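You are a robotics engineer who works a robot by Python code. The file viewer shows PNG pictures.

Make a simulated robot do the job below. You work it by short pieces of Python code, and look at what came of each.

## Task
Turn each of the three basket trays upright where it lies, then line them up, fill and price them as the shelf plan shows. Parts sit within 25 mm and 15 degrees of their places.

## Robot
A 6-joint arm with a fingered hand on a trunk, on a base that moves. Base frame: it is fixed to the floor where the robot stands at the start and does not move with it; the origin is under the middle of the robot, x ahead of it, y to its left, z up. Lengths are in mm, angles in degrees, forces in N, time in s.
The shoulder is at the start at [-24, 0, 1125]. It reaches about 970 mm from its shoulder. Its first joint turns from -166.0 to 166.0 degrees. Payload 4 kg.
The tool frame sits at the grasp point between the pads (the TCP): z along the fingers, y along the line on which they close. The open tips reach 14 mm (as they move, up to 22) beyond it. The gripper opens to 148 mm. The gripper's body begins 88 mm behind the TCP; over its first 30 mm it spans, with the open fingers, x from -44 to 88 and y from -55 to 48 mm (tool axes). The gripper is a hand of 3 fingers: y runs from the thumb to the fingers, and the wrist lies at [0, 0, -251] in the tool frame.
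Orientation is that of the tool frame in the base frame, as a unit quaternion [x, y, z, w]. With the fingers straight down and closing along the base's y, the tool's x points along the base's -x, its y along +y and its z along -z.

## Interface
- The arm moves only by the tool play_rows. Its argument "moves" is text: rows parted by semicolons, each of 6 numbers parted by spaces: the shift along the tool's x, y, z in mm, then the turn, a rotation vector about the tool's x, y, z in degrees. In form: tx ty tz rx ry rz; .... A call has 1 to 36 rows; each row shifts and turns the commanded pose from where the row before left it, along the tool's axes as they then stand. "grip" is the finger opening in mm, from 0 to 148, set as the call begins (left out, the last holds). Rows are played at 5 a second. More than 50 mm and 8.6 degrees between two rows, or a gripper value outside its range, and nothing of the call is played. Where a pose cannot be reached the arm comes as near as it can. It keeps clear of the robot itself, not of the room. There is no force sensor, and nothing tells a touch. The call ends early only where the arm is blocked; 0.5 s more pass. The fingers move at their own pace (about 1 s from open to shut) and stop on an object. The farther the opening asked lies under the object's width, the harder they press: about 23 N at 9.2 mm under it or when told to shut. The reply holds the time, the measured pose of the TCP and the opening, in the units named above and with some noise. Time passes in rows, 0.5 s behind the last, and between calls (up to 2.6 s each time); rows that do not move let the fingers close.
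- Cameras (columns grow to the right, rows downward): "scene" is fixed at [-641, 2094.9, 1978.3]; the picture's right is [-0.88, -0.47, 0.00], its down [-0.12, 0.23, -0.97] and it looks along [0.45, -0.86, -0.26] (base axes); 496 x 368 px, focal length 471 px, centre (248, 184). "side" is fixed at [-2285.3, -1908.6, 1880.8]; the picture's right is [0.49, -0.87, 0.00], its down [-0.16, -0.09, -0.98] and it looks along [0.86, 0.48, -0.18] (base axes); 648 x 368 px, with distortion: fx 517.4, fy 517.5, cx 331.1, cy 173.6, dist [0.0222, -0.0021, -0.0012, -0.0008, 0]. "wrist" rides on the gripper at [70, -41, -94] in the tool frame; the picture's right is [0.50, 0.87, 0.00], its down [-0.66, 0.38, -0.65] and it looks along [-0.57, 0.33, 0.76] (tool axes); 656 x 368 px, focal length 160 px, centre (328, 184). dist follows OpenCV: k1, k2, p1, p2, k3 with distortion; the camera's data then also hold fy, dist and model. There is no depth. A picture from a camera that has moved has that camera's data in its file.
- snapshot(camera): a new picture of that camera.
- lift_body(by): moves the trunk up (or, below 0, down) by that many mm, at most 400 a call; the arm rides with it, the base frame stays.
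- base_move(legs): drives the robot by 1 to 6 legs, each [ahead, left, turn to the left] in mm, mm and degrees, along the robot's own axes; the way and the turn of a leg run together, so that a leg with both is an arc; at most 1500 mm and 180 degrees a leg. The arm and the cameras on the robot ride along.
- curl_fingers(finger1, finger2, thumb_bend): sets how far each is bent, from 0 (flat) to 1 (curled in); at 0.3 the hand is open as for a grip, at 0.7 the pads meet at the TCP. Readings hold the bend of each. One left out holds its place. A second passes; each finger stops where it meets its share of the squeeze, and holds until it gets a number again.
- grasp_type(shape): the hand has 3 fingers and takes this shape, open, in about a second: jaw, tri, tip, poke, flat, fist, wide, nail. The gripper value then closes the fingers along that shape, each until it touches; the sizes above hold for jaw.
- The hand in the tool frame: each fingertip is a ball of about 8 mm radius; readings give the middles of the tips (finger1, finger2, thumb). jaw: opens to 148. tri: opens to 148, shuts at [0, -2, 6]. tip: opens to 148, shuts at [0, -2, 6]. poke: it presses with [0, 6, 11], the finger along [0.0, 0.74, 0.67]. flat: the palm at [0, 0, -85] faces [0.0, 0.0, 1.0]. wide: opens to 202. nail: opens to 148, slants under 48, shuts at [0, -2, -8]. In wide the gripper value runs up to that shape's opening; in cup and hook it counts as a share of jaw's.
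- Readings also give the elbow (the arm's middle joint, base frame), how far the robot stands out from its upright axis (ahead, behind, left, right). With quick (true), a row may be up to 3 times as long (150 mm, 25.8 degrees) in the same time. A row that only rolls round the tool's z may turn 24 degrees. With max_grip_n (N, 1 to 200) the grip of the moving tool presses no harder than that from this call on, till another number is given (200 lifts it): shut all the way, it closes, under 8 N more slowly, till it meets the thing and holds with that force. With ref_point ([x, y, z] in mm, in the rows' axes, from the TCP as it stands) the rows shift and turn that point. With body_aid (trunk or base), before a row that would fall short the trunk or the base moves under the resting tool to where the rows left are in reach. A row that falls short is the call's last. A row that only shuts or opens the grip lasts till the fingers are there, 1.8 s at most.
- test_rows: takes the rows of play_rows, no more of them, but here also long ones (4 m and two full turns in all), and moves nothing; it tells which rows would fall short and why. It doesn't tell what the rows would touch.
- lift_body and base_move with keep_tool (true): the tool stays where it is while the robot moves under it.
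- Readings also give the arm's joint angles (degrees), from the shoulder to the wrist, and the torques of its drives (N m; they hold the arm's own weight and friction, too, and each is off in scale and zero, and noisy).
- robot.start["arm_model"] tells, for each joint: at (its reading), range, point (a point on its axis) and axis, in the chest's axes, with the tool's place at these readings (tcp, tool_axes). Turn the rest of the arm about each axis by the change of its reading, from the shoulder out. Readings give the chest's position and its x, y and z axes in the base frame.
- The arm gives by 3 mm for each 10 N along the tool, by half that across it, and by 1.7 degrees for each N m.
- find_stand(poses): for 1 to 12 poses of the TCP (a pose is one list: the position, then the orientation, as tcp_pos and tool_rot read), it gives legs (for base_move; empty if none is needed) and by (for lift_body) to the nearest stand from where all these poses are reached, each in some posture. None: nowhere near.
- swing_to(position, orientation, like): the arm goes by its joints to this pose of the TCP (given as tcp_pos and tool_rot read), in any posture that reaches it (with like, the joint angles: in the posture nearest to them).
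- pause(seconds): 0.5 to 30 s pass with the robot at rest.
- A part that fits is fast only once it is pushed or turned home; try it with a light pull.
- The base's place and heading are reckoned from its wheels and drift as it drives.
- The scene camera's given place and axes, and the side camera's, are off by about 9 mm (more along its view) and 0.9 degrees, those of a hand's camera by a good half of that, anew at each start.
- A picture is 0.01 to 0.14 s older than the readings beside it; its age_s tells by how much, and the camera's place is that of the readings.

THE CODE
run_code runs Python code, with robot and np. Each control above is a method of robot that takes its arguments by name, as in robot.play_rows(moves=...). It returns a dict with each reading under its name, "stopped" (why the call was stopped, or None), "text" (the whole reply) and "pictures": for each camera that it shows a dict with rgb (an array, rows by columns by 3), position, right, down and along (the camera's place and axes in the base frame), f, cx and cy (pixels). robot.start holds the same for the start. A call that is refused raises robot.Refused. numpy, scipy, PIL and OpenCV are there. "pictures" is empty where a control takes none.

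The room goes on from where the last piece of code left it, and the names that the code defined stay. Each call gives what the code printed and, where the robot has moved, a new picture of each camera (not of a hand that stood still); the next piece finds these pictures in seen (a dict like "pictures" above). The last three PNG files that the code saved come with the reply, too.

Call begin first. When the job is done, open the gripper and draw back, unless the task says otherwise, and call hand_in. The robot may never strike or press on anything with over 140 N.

Request:
begin()

```text
The code runs in /workdir/runs/start0.
t: 0.0
tcp_pos: [262.6, -318.8, 988.3]
tool_rot: [0.0, 1.0, 0.0, -0.001]
finger_gap: 148.1
shape: jaw
bend: [0.3, 0.3, 0.3]
fingertips: [[71.3, 40.5, 5.8], [-71.0, 40.6, 6.0], [0.2, -82.1, 6.1]]
joint angles: [49.9, 15.2, 0.0, 116.4, 8.4, 43.8, -145.8]
joint torques: [0.73, -15.25, 0.46, -6.85, -0.13, -0.05, -0.05]
elbow: [108.2, -104.0, 1460.9]
trunk travel left (down, up): [-275.0, 42.0]
robot x, y, heading: [-0.2, -1.0, -0.1]
stands out: [345.0, 278.0, 362.0, 411.0]
chest position: [-53.9, -0.5, 1130.2]
chest axes: [[0.9912, 0.0, -0.1322], [0.0, 1.0, 0.0], [0.1322, 0.0, 0.9912]]
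at 0 s; pictures: scene, wrist, side
```

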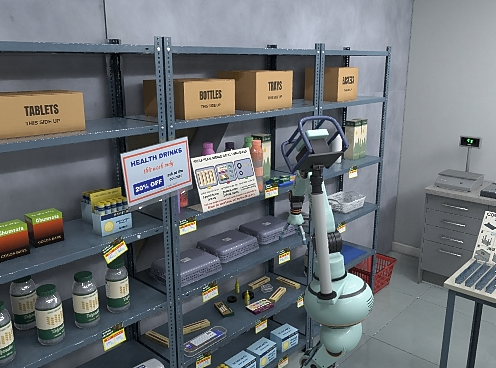

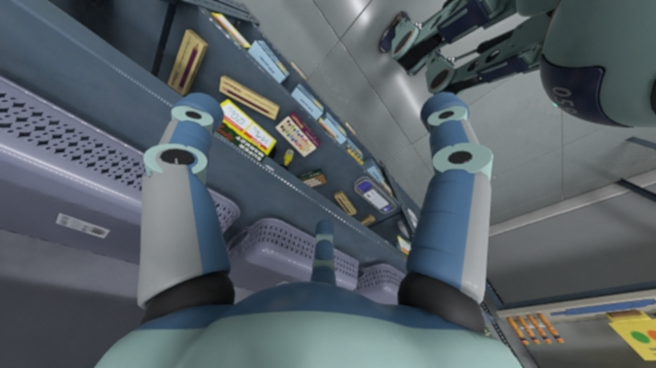

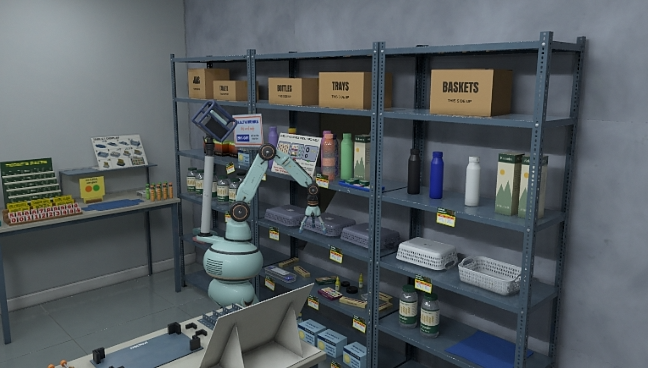

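```python
from PIL import Image
import cv2, json
print(robot.start.keys())
for k,v in robot.start.items():
    if k!='pictures': print(k, v)
for k,p in robot.start['pictures'].items():
    print(k,{a:b for a,b in p.items() if a!='rgb'})
def save(img,name,s=2,crop=None):
    if isinstance(img,dict): img=img['rgb']
    if crop: img=img[crop[1]:crop[3],crop[0]:crop[2]]
    Image.fromarray(np.ascontiguousarray(img)).resize((int(img.shape[1]*s),int(img.shape[0]*s)),Image.LANCZOS).save(name)
P=robot.start['pictures']
save(P['scene'],'a.png',5,(110,120,370,368))
save(P['side'],'b.png',3)
```

```text
dict_keys(['stopped', 'text', 't', 'tcp_pos', 'tool_rot', 'finger_gap', 'shape', 'bend', 'fingertips', 'joint angles', 'joint torques', 'elbow', 'trunk travel left (down, up)', 'robot x, y, heading', 'stands out', 'chest position', 'chest axes', 'pictures', 'arm_model'])
stopped None
text t: 0.0
tcp_pos: [262.6, -318.8, 988.3]
tool_rot: [0.0, 1.0, 0.0, -0.001]
finger_gap: 148.1
shape: jaw
bend: [0.3, 0.3, 0.3]
fingertips: [[71.3, 40.5, 5.8], [-71.0, 40.6, 6.0], [0.2, -82.1, 6.1]]
joint angles: [49.9, 15.2, 0.0, 116.4, 8.4, 43.8, -145.8]
joint torques: [0.73, -15.25, 0.46, -6.85, -0.13, -0.05, -0.05]
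elbow: [108.2, -104.0, 1460.9]
trunk travel left (down, up): [-275.0, 42.0]
robot x, y, heading: [-0.2, -1.0, -0.1]
stands out: [345.0, 278.0, 362.0, 411.0]
chest position: [-53.9, -0.5, 1130.2]
chest axes: [[0.9912, 0.0, -0.1322], [0.0, 1.0, 0.0], [0.1322, 0.0, 0.9912]]
t 0.0
tcp_pos [262.6, -318.8, 988.3]
tool_rot [0.0, 1.0, 0.0, -0.001]
finger_gap 148.1
shape jaw
bend [0.3, 0.3, 0.3]
fingertips [[71.3, 40.5, 5.8], [-71.0, 40.6, 6.0], [0.2, -82.1, 6.1]]
joint angles [49.9, 15.2, 0.0, 116.4, 8.4, 43.8, -145.8]
joint torques [0.73, -15.25, 0.46, -6.85, -0.13, -0.05, -0.05]
elbow [108.2, -104.0, 1460.9]
trunk travel left (down, up) [-275.0, 42.0]
robot x, y, heading [-0.2, -1.0, -0.1]
stands out [345.0, 278.0, 362.0, 411.0]
chest position [-53.9, -0.5, 1130.2]
chest axes [[0.9912, 0.0, -0.1322], [0.0, 1.0, 0.0], [0.1322, 0.0, 0.9912]]
arm_model {'at': [49.94, 15.2, 0.0, 116.43, 8.42, 43.77, -145.79], 'range': [[-164.0, 164.0], [-84.0, 118.0], [0.0, 0.0], [2.0, 147.0], [-164.0, 164.0], [-115.0, 115.0], [-172.0, 172.0]], 'point': [[30.0, 0.0, -167.5], [30.0, 0.0, 0.0], [49.0, -22.5, 108.4], [116.8, -103.2, 351.3], [186.3, -185.8, 306.3], [299.3, -320.3, 150.1], [308.6, -320.3, 80.8]], 'axis': [[0.0, 0.0, -1.0], [0.7654, 0.6436, 0.0], [0.0, 0.0, 0.0], [0.7654, 0.6436, 0.0], [0.481, -0.5721, -0.6644], [0.8197, 0.5622, 0.1094], [0.1323, 0.0001, -0.9912]], 'slides': [False, False, False, False, False, False, False], 'tcp': [332.5, -320.3, -98.3], 'tool_axes': [[-0.9912, 0.0, -0.1323], [0.0, 1.0, 0.0001], [0.1323, 0.0001, -0.9912]]}
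scene {'position': array([-641. , 2094.9, 1978.3]), 'right': array([-0.8846, -0.4663,  0.    ]), 'down': array([-0.1192,  0.2261, -0.9668]), 'along': array([ 0.4508, -0.8553, -0.2556]), 'f': 470.9, 'cx': 248.0, 'cy': 184.0, 'age_s': 0.083}
wrist {'position': array([ 191.5, -361.6, 1080.6]), 'right': array([-5.012e-01,  8.653e-01, -3.000e-04]), 'down': array([0.655 , 0.3796, 0.6534]), 'along': array([ 0.5655,  0.3273, -0.7571]), 'f': 160.0, 'cx': 328.0, 'cy': 184.0, 'age_s': 0.085}
side {'position': array([-2285.3, -1908.6,  1880.8]), 'right': array([ 0.4919, -0.8706,  0.    ]), 'down': array([-0.1597, -0.0902, -0.983 ]), 'along': array([ 0.8559,  0.4836, -0.1835]), 'f': 517.4, 'cx': 331.1, 'cy': 173.6, 'fy': 517.5, 'dist': array([ 0.0222, -0.0021, -0.0012, -0.0008,  0.    ]), 'model': 'radial', 'age_s': 0.092}
at 0 s; pictures: a.png, b.png
```

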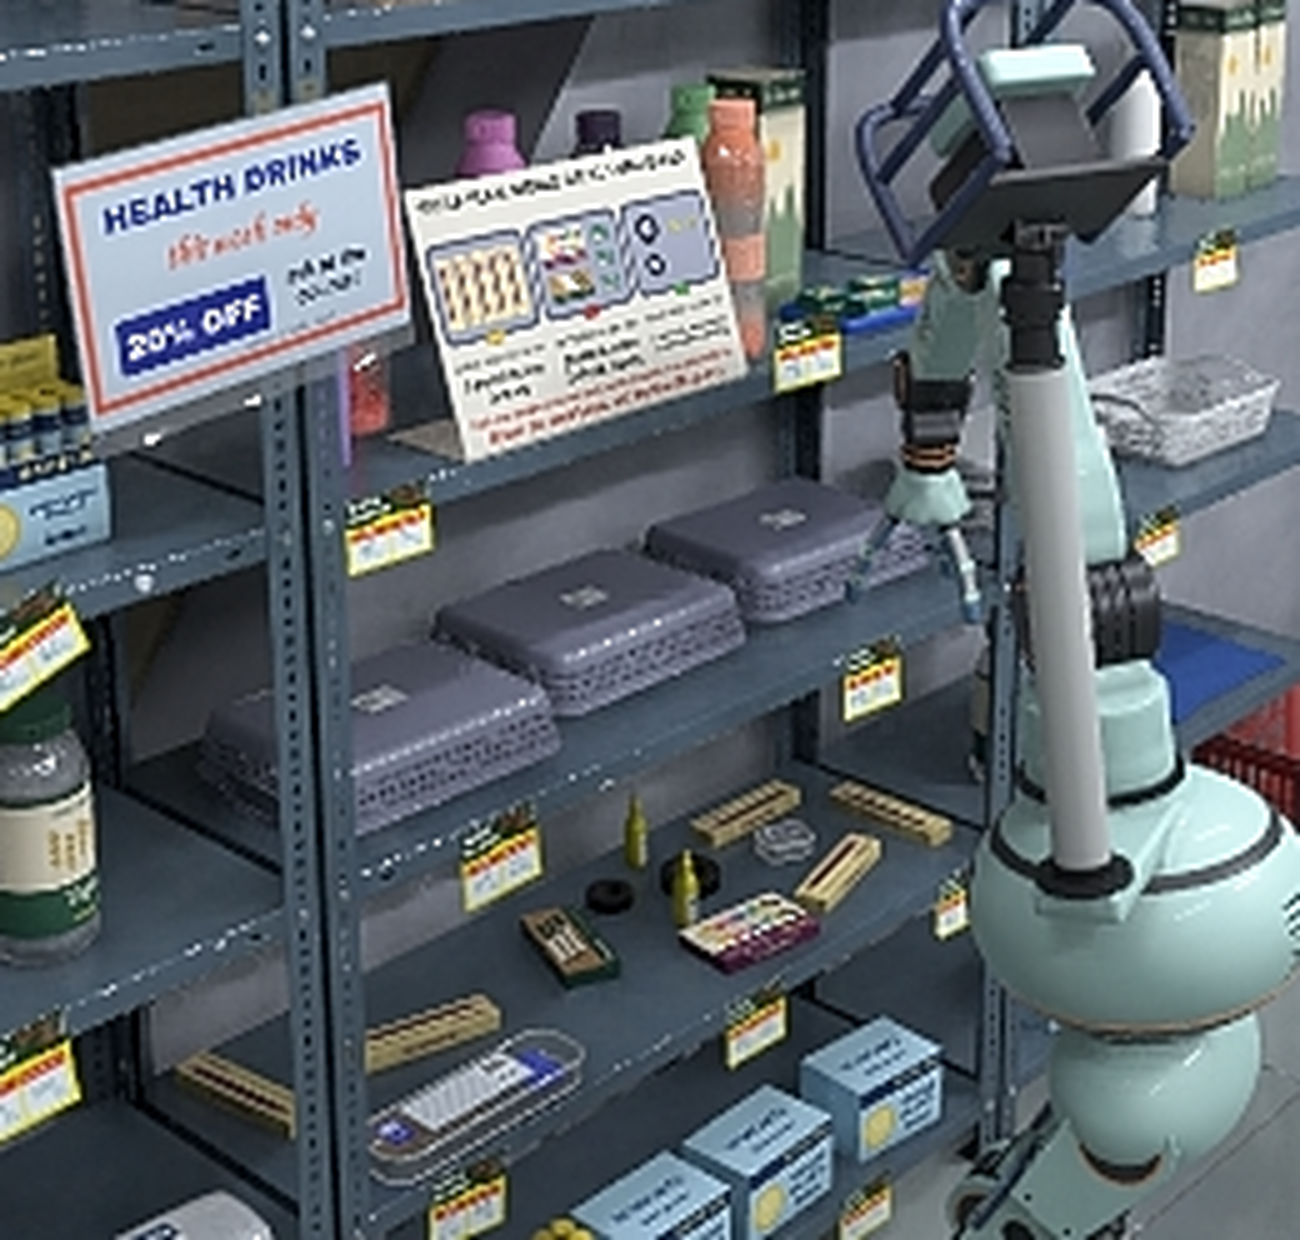

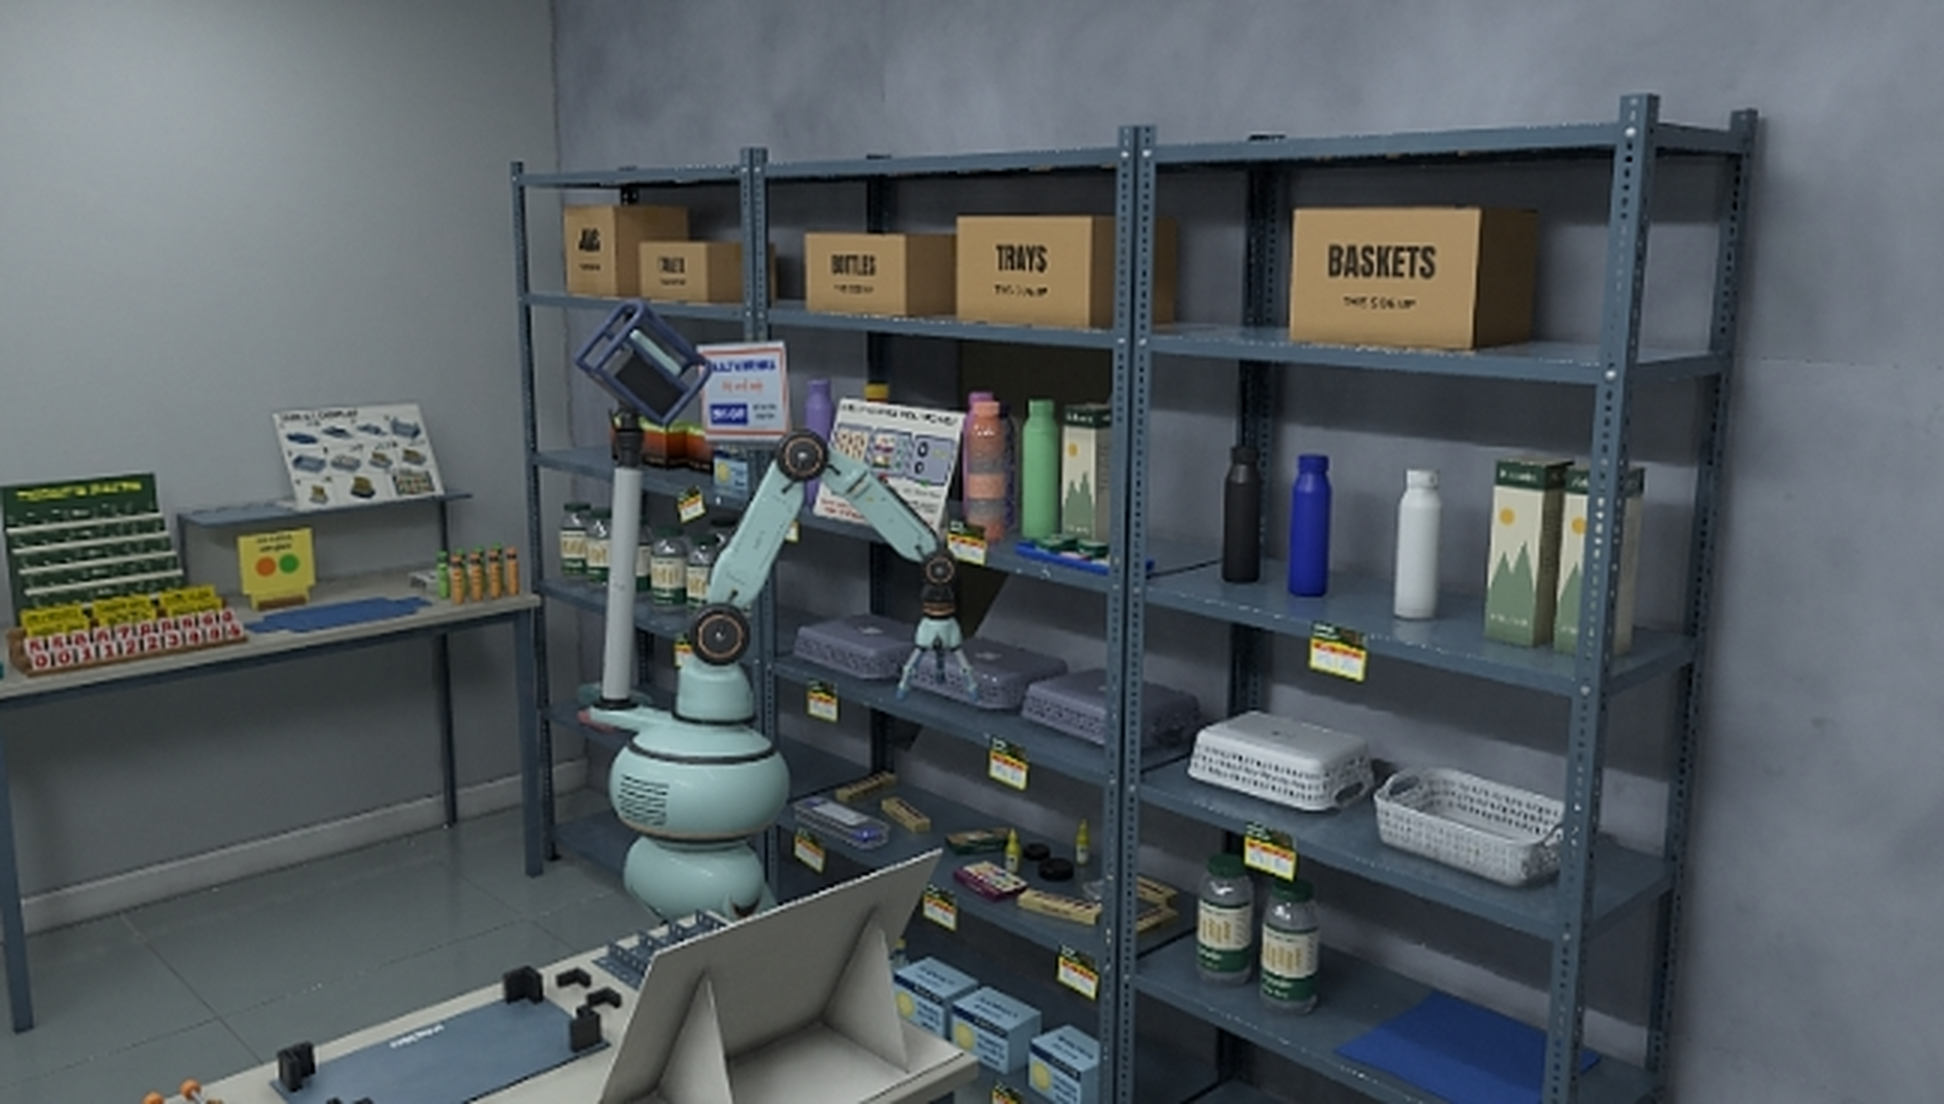

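```python
from scipy.spatial.transform import Rotation as Rot
np.set_printoptions(precision=1,suppress=True,linewidth=160)
def ray(c,uv):
    u,v=uv
    if 'dist' in c:
        K=np.array([[c['f'],0,c['cx']],[0,c['fy'],c['cy']],[0,0,1]])
        x,y=cv2.undistortPoints(np.array([[[u,v]]],float),K,np.array(c['dist']))[0,0]
    else:
        x=(u-c['cx'])/c['f']; y=(v-c['cy'])/c['f']
    d=x*np.array(c['right'])+y*np.array(c['down'])+np.array(c['along'])
    return np.array(c['position'],float), d/np.linalg.norm(d)
def proj(c,p):
    p=np.atleast_2d(np.array(p,float))-np.array(c['position'])
    x=p@c['right'];y=p@c['down'];z=p@c['along']
    x=x/z;y=y/z
    if 'dist' in c:
        k1,k2,p1,p2,k3=c['dist']; r2=x*x+y*y; g=1+k1*r2+k2*r2*r2+k3*r2**3
        x,y=x*g+2*p1*x*y+p2*(r2+2*x*x), y*g+p1*(r2+2*y*y)+2*p2*x*y
    return np.stack([c['cx']+c['f']*x,c['cy']+c.get('fy',c['f'])*y],1)
def tri(obs):
    A=np.zeros((3,3));b=np.zeros(3);rs=[]
    for c,uv in obs:
        o,d=ray(c,uv);M=np.eye(3)-np.outer(d,d);A+=M;b+=M@o;rs.append((o,M))
    p=np.linalg.solve(A,b)
    return p,np.array([np.linalg.norm(M@(p-o)) for o,M in rs])
def onpl(c,uv,val,ax=2):
    o,d=ray(c,uv); return o+d*(val-o[ax])/d[ax]
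S0=P['scene'];D0=P['side']
def sc(u,v): return (110+u/5,120+v/5)
def sd(u,v): return (u/3,v/3)
for n,a,b in [('planTL',sc(403,187),sd(842,398)),('planTR',sc(694,140),sd(965,412)),('planBR',sc(747,372),sd(937,530)),
  ('tag1',sc(502,865),sd(822,700)),('tag2',sc(872,683),sd(1008,765)),('tray2 lab',sc(583,597),sd(984,655)),('tray3 lab',sc(781,520),sd(1113,683)),
  ('bottle1',sc(686,853),sd(1012,830)),('bottle2',sc(634,795),sd(1082,820)),('tyre',sc(609,893),sd(1035,850)),('tagl1',sc(465,1200),sd(808,848)),('tagl2',sc(756,1028),sd(939,907)),('tagl3',sc(951,905),sd(1077,970)),
  ('tagU',sc(807,352),sd(965,543))]:
    print(n,*tri([(S0,a),(D0,b)]))
```

```text
planTL [ 693.4  179.6 1500.2] [3.5 3.5]
planTR [ 575.4 -222.3 1497.4] [1.2 1.2]
planBR [ 495.5 -197.3 1246.6] [5.2 5.2]
tag1 [592.2 184.7 786.1] [3.7 3.7]
tag2 [ 424.2 -414.9  788.5] [4.1 4.1]
tray2 lab [ 709.6 -193.7  927.2] [4.4 4.4]
tray3 lab [ 622.4 -558.8  930.5] [1.5 1.5]
bottle1 [ 631.4 -311.5  552.8] [4.4 4.4]
bottle2 [ 767.7 -421.1  552.7] [5.9 5.9]
tyre [ 744.5 -311.8  465.9] [6.2 6.2]
tagl1 [608.9 243.9 403.3] [2.5 2.5]
tagl2 [ 480.6 -208.9  402.9] [3.1 3.1]
tagl3 [ 380.4 -603.9  398.4] [7.7 7.7]
tagU [ 461.8 -289.6 1242.3] [4. 4.]
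at 0 s; pictures: none, as the robot has not moved
```

```python
import time
from scipy.optimize import least_squares
ST={'r':robot.start}
def upd(r):
    ST['r']=r
    if r.get('stopped'): print('STOPPED:',r['stopped'])
    return r
def cur():
    r=ST['r']; return np.array(r['tcp_pos'],float),Rot.from_quat(r['tool_rot']).as_matrix()
def unit(v): v=np.array(v,float); return v/np.linalg.norm(v)
def mkR(z,y=None,x=None):
    z=unit(z)
    if y is not None:
        y=np.array(y,float); y=unit(y-z*(y@z)); x=np.cross(y,z)
    else:
        x=np.array(x,float); x=unit(x-z*(x@z)); y=np.cross(z,x)
    return np.stack([x,y,z],1)
def rot(ax,deg): return Rot.from_rotvec(unit(ax)*np.radians(deg)).as_matrix()
def interp(p0,R0,p1,R1,step=40,astep=8):
    rv=Rot.from_matrix(R0.T@R1).as_rotvec()
    n=max(1,int(np.ceil(max(np.linalg.norm(p1-p0)/step,np.degrees(np.linalg.norm(rv))/astep))))
    return [(p0+(p1-p0)*i/n,R0@Rot.from_rotvec(rv*i/n).as_matrix()) for i in range(1,n+1)]
def torows(p,R,poses):
    rows=[]
    for q,Q in poses:
        rows.append(np.r_[R.T@(q-p),np.degrees(Rot.from_matrix(R.T@Q).as_rotvec())]); p,R=q,Q
    return rows
def fmt(rows): return '; '.join(' '.join('%.3f'%x for x in r) for r in rows)
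AM=robot.start['arm_model']
IDX=[0,1,3,4,5,6]
def fk(q,cp=None,cR=None):
    if cp is None:
        r=ST['r'];cp=np.array(r['chest position']);cR=np.array(r['chest axes']).T
    R=np.eye(3);t=np.zeros(3);pts=[]
    for i in IDX:
        pt=np.array(AM['point'][i]);ax=unit(AM['axis'][i])
        pts.append(cp+cR@(R@pt+t))
        Ri=Rot.from_rotvec(ax*np.radians(q[i]-AM['at'][i])).as_matrix()
        t=R@(pt-Ri@pt)+t;R=R@Ri
    return cp+cR@(R@np.array(AM['tcp'])+t), cR@R@np.array(AM['tool_axes']).T, np.array(pts)
print(fk(robot.start['joint angles']),cur())
CP=np.array([70,-41,-94.])
p,R=cur();w=P['wrist']
CR=R.T@np.stack([w['right'],w['down'],w['along']],1); print(R.T@(w['position']-p)); print(np.round(CR,3).tolist())
th=np.radians(-15.6)
U=np.array([np.cos(th),np.sin(th),0]);V=np.array([-np.sin(th),np.cos(th),0]);Z=np.array([0,0,1.])
def lookR(z,up):
    # tool R with z and camera side toward up
    R=mkR(z,x=up); return R@rot([0,0,1],np.degrees(np.arctan2(41,70)))
pc=np.array([594,-10,1373.]);n=-U*0.95+Z*0.31
R1=lookR(U*0.98+Z*0.17,Z); cam=pc+n*260
p1=cam-R1@CP
print(p1,R1)
rows=torows(p,R,[(p1,R1)])
print(robot.test_rows(moves=fmt(rows))['text'])
print(robot.find_stand(poses=[list(p1)+list(Rot.from_matrix(R1).as_quat())])['text'])
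```

```text
(array([ 262.9, -320.7,  988.9]), array([[-1., -0., -0.],
       [-0.,  1.,  0.],
       [ 0.,  0., -1.]]), array([[ -46.3,   -0.5,  960.2],
       [ -24.2,   -0.5, 1126.2],
       [ 108.4, -103.6, 1463. ],
       [ 171.4, -186.2, 1409.2],
       [ 262.9, -320.7, 1239.5],
       [ 263. , -320.7, 1169.6]])) (array([ 262.6, -318.8,  988.3]), array([[-1.,  0., -0.],
       [ 0.,  1.,  0.],
       [ 0.,  0., -1.]]))
[ 71.3 -42.8 -92.2]
[[0.501, -0.654, -0.567], [0.865, 0.38, 0.327], [0.001, -0.655, 0.756]]
[ 458.7   27.8 1389.7] [[-0.3 -0.1  0.9]
 [-0.4 -0.9 -0.3]
 [ 0.9 -0.5  0.2]]
every row is in reach
fingertips at the last pose, as now bent (base frame): [[437.0, -42.0, 1431.0], [477.0, 21.0, 1310.0], [475.0, 95.0, 1432.0]]
legs: []
by: 0.0
at 0 s; pictures: scene, wrist, side
```

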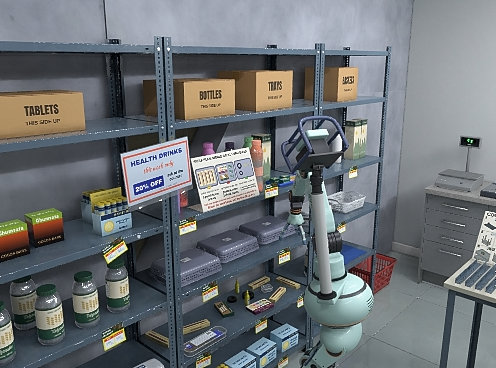

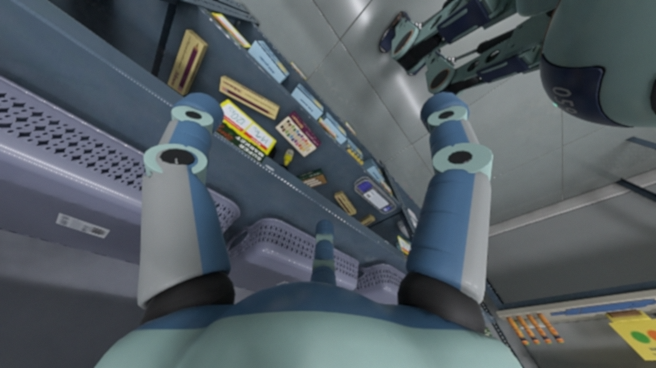

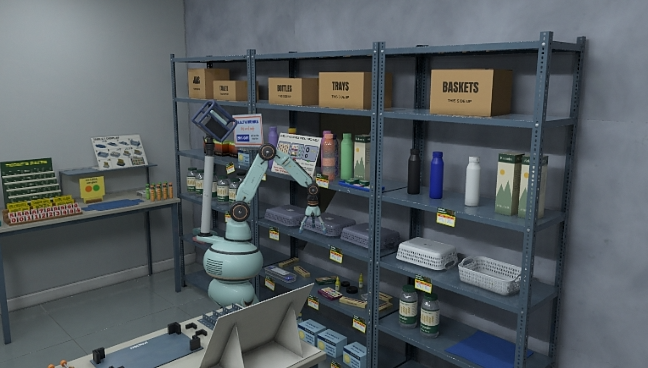

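```python
LO=np.array([AM['range'][i][0] for i in IDX]);HI=np.array([AM['range'][i][1] for i in IDX])
def q7(x): q=np.zeros(7);q[IDX]=x;return q
def ik(p,R,q0,cp=None,cR=None):
    def f(x):
        a,B,_=fk(q7(x),cp,cR); return np.r_[a-p,300*Rot.from_matrix(R.T@B).as_rotvec()]
    s=least_squares(f,np.clip(np.array(q0)[IDX],LO+.01,HI-.01),bounds=(LO,HI),xtol=1e-5,ftol=1e-6,max_nfev=40)
    return q7(s.x),np.linalg.norm(s.fun)
def state():
    r=ST['r'];p,R=cur()
    print('t',r['t'],'tcp',p,'z',np.round(R[:,2],2).tolist(),'y',np.round(R[:,1],2).tolist(),'gap',r['finger_gap'],'q',r['joint angles'],'trunk',r['trunk travel left (down, up)'],'base',r['robot x, y, heading'])
def play(poses,start=None,**kw):
    p,R=start if start is not None else cur()
    rows=torows(p,R,poses)
    for i in range(0,len(rows),36):
        r=upd(robot.play_rows(moves=fmt(rows[i:i+36]),**kw))
        if r['stopped']: break
    return r
def path(wps,step=40,astep=8):
    p,R=cur();out=[]
    for q,Q in wps:
        if Q is None: Q=R
        q=np.array(q,float)
        out+=interp(p,R,q,Q,step,astep);p,R=q,Q
    return out
def sim(poses,every=1):
    q=ST['r']['joint angles']
    for i,(p,R) in enumerate(poses):
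        q,e=ik(p,R,q)
        if i%every==0 or i==len(poses)-1 or e>2: print(i,q,round(e,1),'elbow',fk(q)[2][2],'wr',fk(q)[2][4])
ps=path([(p1,R1)]);sim(ps,2)
```

```text
0 [  45.     9.2    0.   121.     2.6   39.5 -141.3] 0.0 elbow [  92.   -69.2 1477.5] wr [ 268.7 -273.5 1258.5]
2 [  34.1   -1.3    0.   127.7  -14.8   34.1 -126.8] 0.0 elbow [  49.8  -17.1 1494.8] wr [ 273.4 -186.  1289. ]
4 [  21.4   -9.3    0.   132.2  -37.7   34.8 -107.1] 0.0 elbow [   4.4    7.9 1501.3] wr [ 270.6 -105.6 1308.4]
6 [  7.8 -14.4   0.  135.1 -58.1  41.5 -91.4] 0.0 elbow [ -30.3    7.1 1502.4] wr [ 261.8  -35.7 1318.7]
8 [ -5.  -16.9   0.  136.7 -72.7  51.  -83.7] 0.0 elbow [ -47.    -6.9 1501.8] wr [ 249.5   21.1 1322.3]
10 [-15.4 -17.7   0.  137.7 -84.3  59.7 -82.4] 0.0 elbow [ -49.7  -21.1 1501.1] wr [ 236.1   63.4 1322. ]
12 [-22.4 -17.9   0.  138.3 -95.1  65.6 -85.2] 0.0 elbow [ -47.9  -30.6 1500.6] wr [ 224.2   90.5 1321.2]
14 [ -26.1  -18.3    0.   138.5 -106.5   67.5  -90.4] 0.0 elbow [ -48.4  -36.4 1500. ] wr [ 216.3  103.4 1323. ]
16 [ -26.4  -19.3    0.   137.8 -119.1   64.8  -96.4] 0.0 elbow [ -53.7  -39.5 1499.3] wr [ 214.6  103.7 1330.8]
18 [ -23.9  -20.5    0.   135.7 -133.3   57.5 -101. ] 0.0 elbow [ -62.3  -39.  1498.6] wr [ 220.8   94.2 1346.9]
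at 0 s; pictures: none, as the robot has not moved
```

```python
r=play(ps);state()
PICS=[]
def snap(cam='wrist'):
    r=robot.snapshot(camera=cam); c=r['pictures'][cam]; PICS.append(c); return c
c=snap();save(c,'a.png',3)
```

```text
t 4.3 tcp [ 456.1   29.  1392.4] z [0.95, -0.27, 0.17] y [-0.15, -0.85, -0.5] gap 148.1 q [-24.1, -20.9, 0.0, 135.6, -132.9, 57.3, -101.7] trunk [-275.0, 42.0] base [-0.2, -1.0, -0.1]
at 4 s; pictures: scene, wrist, side, a.png
```

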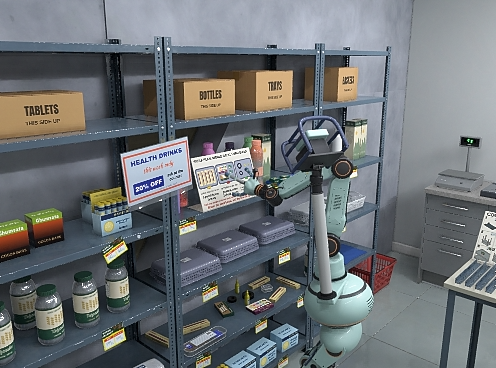

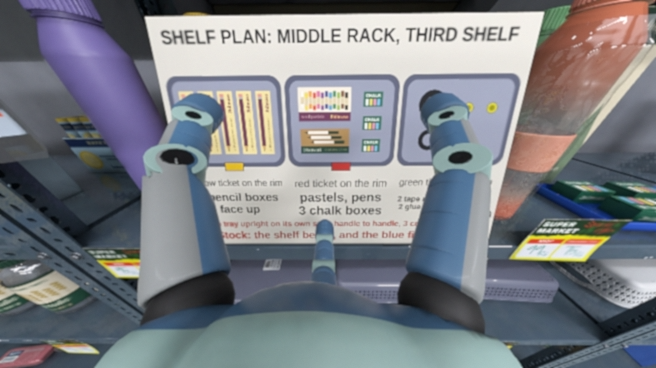

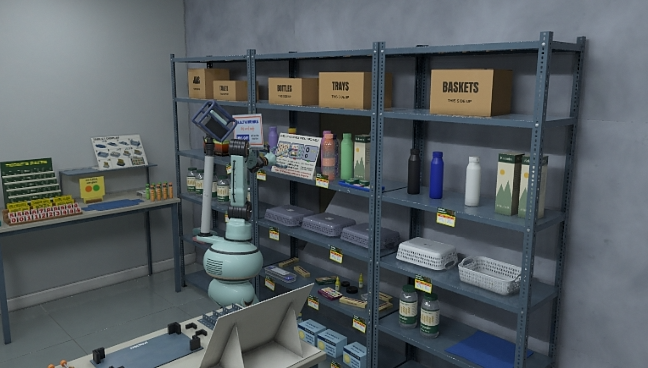

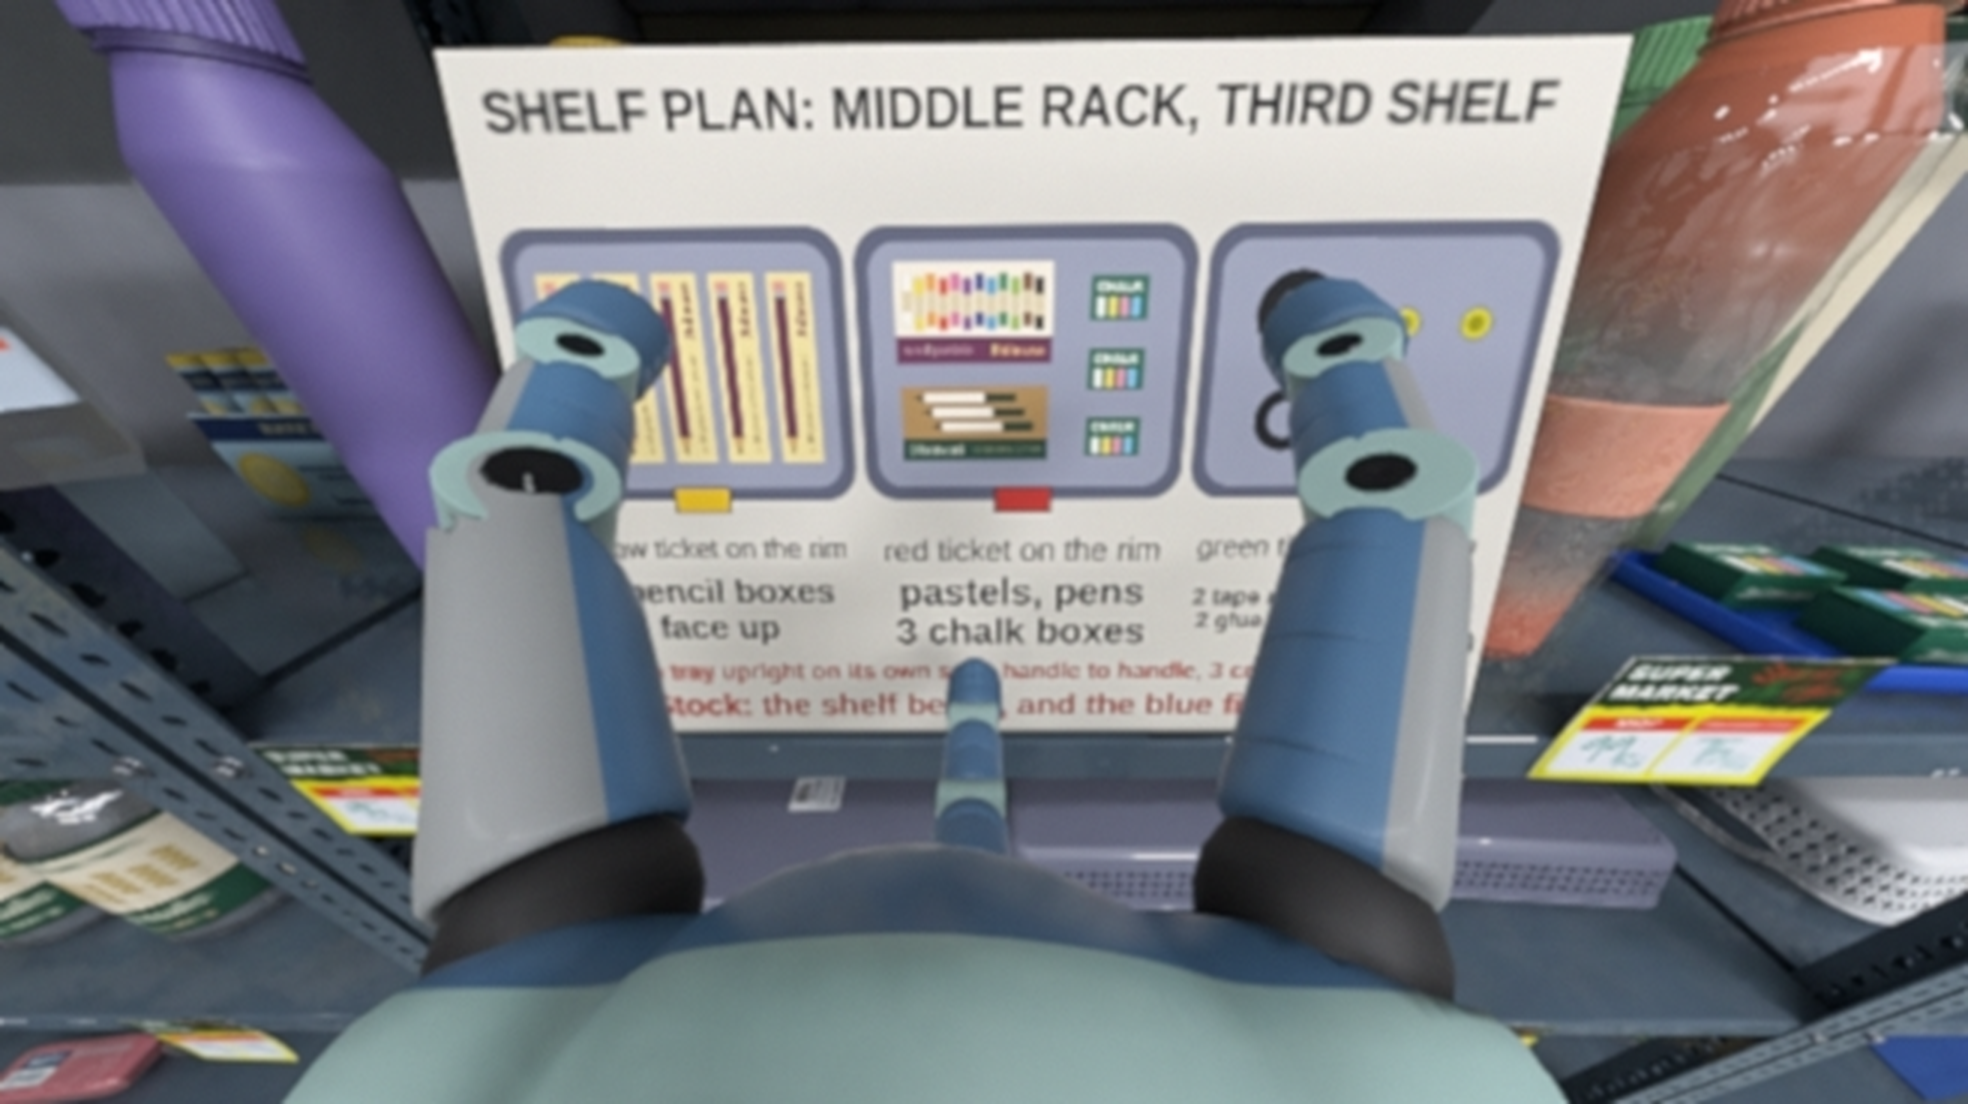

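```python
cA=c
r=upd(robot.grasp_type(shape='fist'))
p,R=cur()
r=play(path([(p-Z*70+U*15,R)]));state()
c=snap();save(c,'a.png',3);cB=c
```

```text
t 6.8 tcp [ 469.5   20.3 1318.7] z [0.95, -0.26, 0.17] y [-0.15, -0.85, -0.5] gap 0.0 q [-20.4, -12.0, 0.0, 141.5, -141.7, 66.2, -87.5] trunk [-275.0, 42.0] base [-0.2, -1.0, -0.1]
at 7 s; pictures: scene, wrist, side, a.png
```

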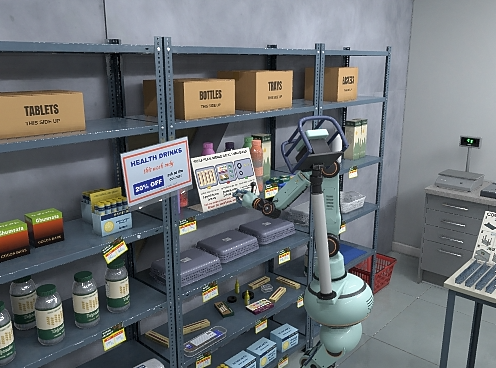

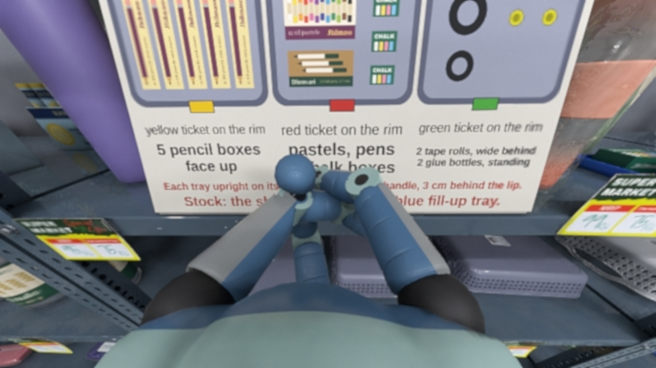

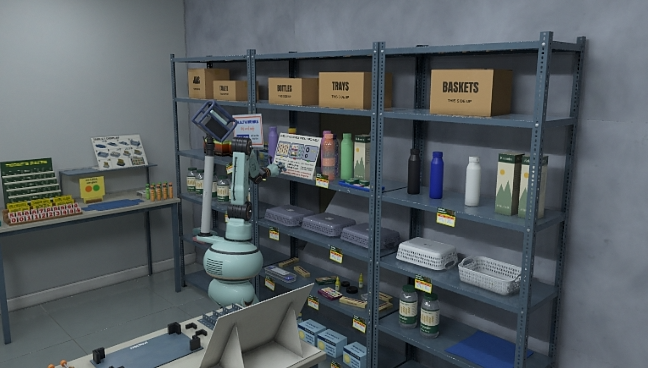

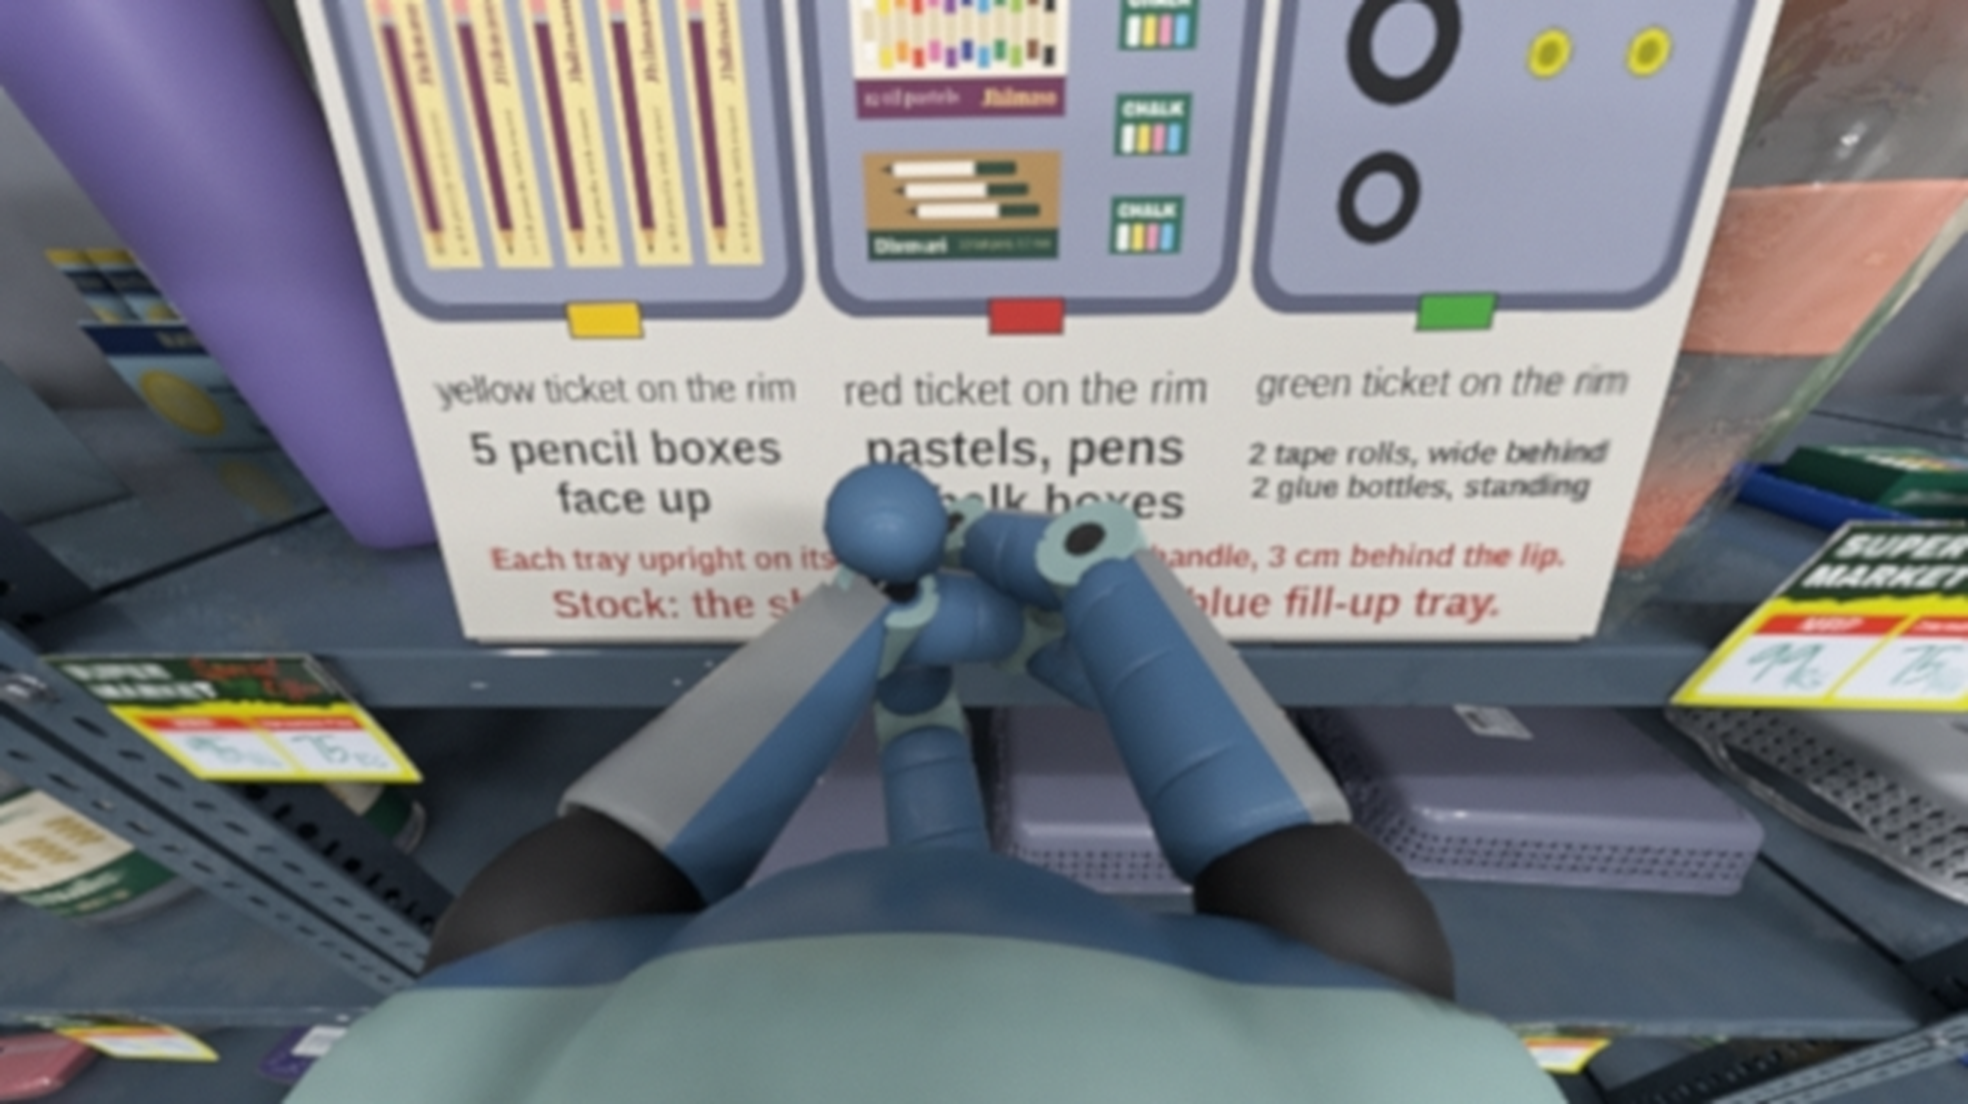

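```python
r=upd(robot.grasp_type(shape='wide'))
p,R=cur()
r=play(path([(p-Z*50,R)]));state()
c=snap();save(c,'a.png',3);cC=c
r=play(path([(p+Z*50,R)]));state()
c=snap();save(c,'b.png',3);cD=c
print(ST['r']['fingertips'],ST['r']['bend'])
```

```text
STOPPED: stopped in row 2: the arm was blocked; the commanded pose is now the measured one
t 8.8 tcp [ 467.1   23.  1293.5] z [0.94, -0.26, 0.2] y [-0.13, -0.85, -0.5] gap 190.9 q [-20.5, -7.4, 0.0, 144.2, -144.0, 73.4, -82.1] trunk [-275.0, 41.0] base [-0.2, -1.0, -0.1]
t 9.8 tcp [ 470.6   19.6 1371.1] z [0.95, -0.26, 0.17] y [-0.15, -0.85, -0.5] gap 187.2 q [-20.7, -17.5, 0.0, 136.5, -137.8, 58.4, -95.2] trunk [-275.0, 41.0] base [-0.2, -1.0, -0.1]
[[87.8, 49.9, -7.9], [-89.1, 50.7, -6.8], [0.4, -102.2, -8.4]] [0.13, 0.12, 0.08]
at 10 s; pictures: scene, wrist, side, a.png, b.png
```

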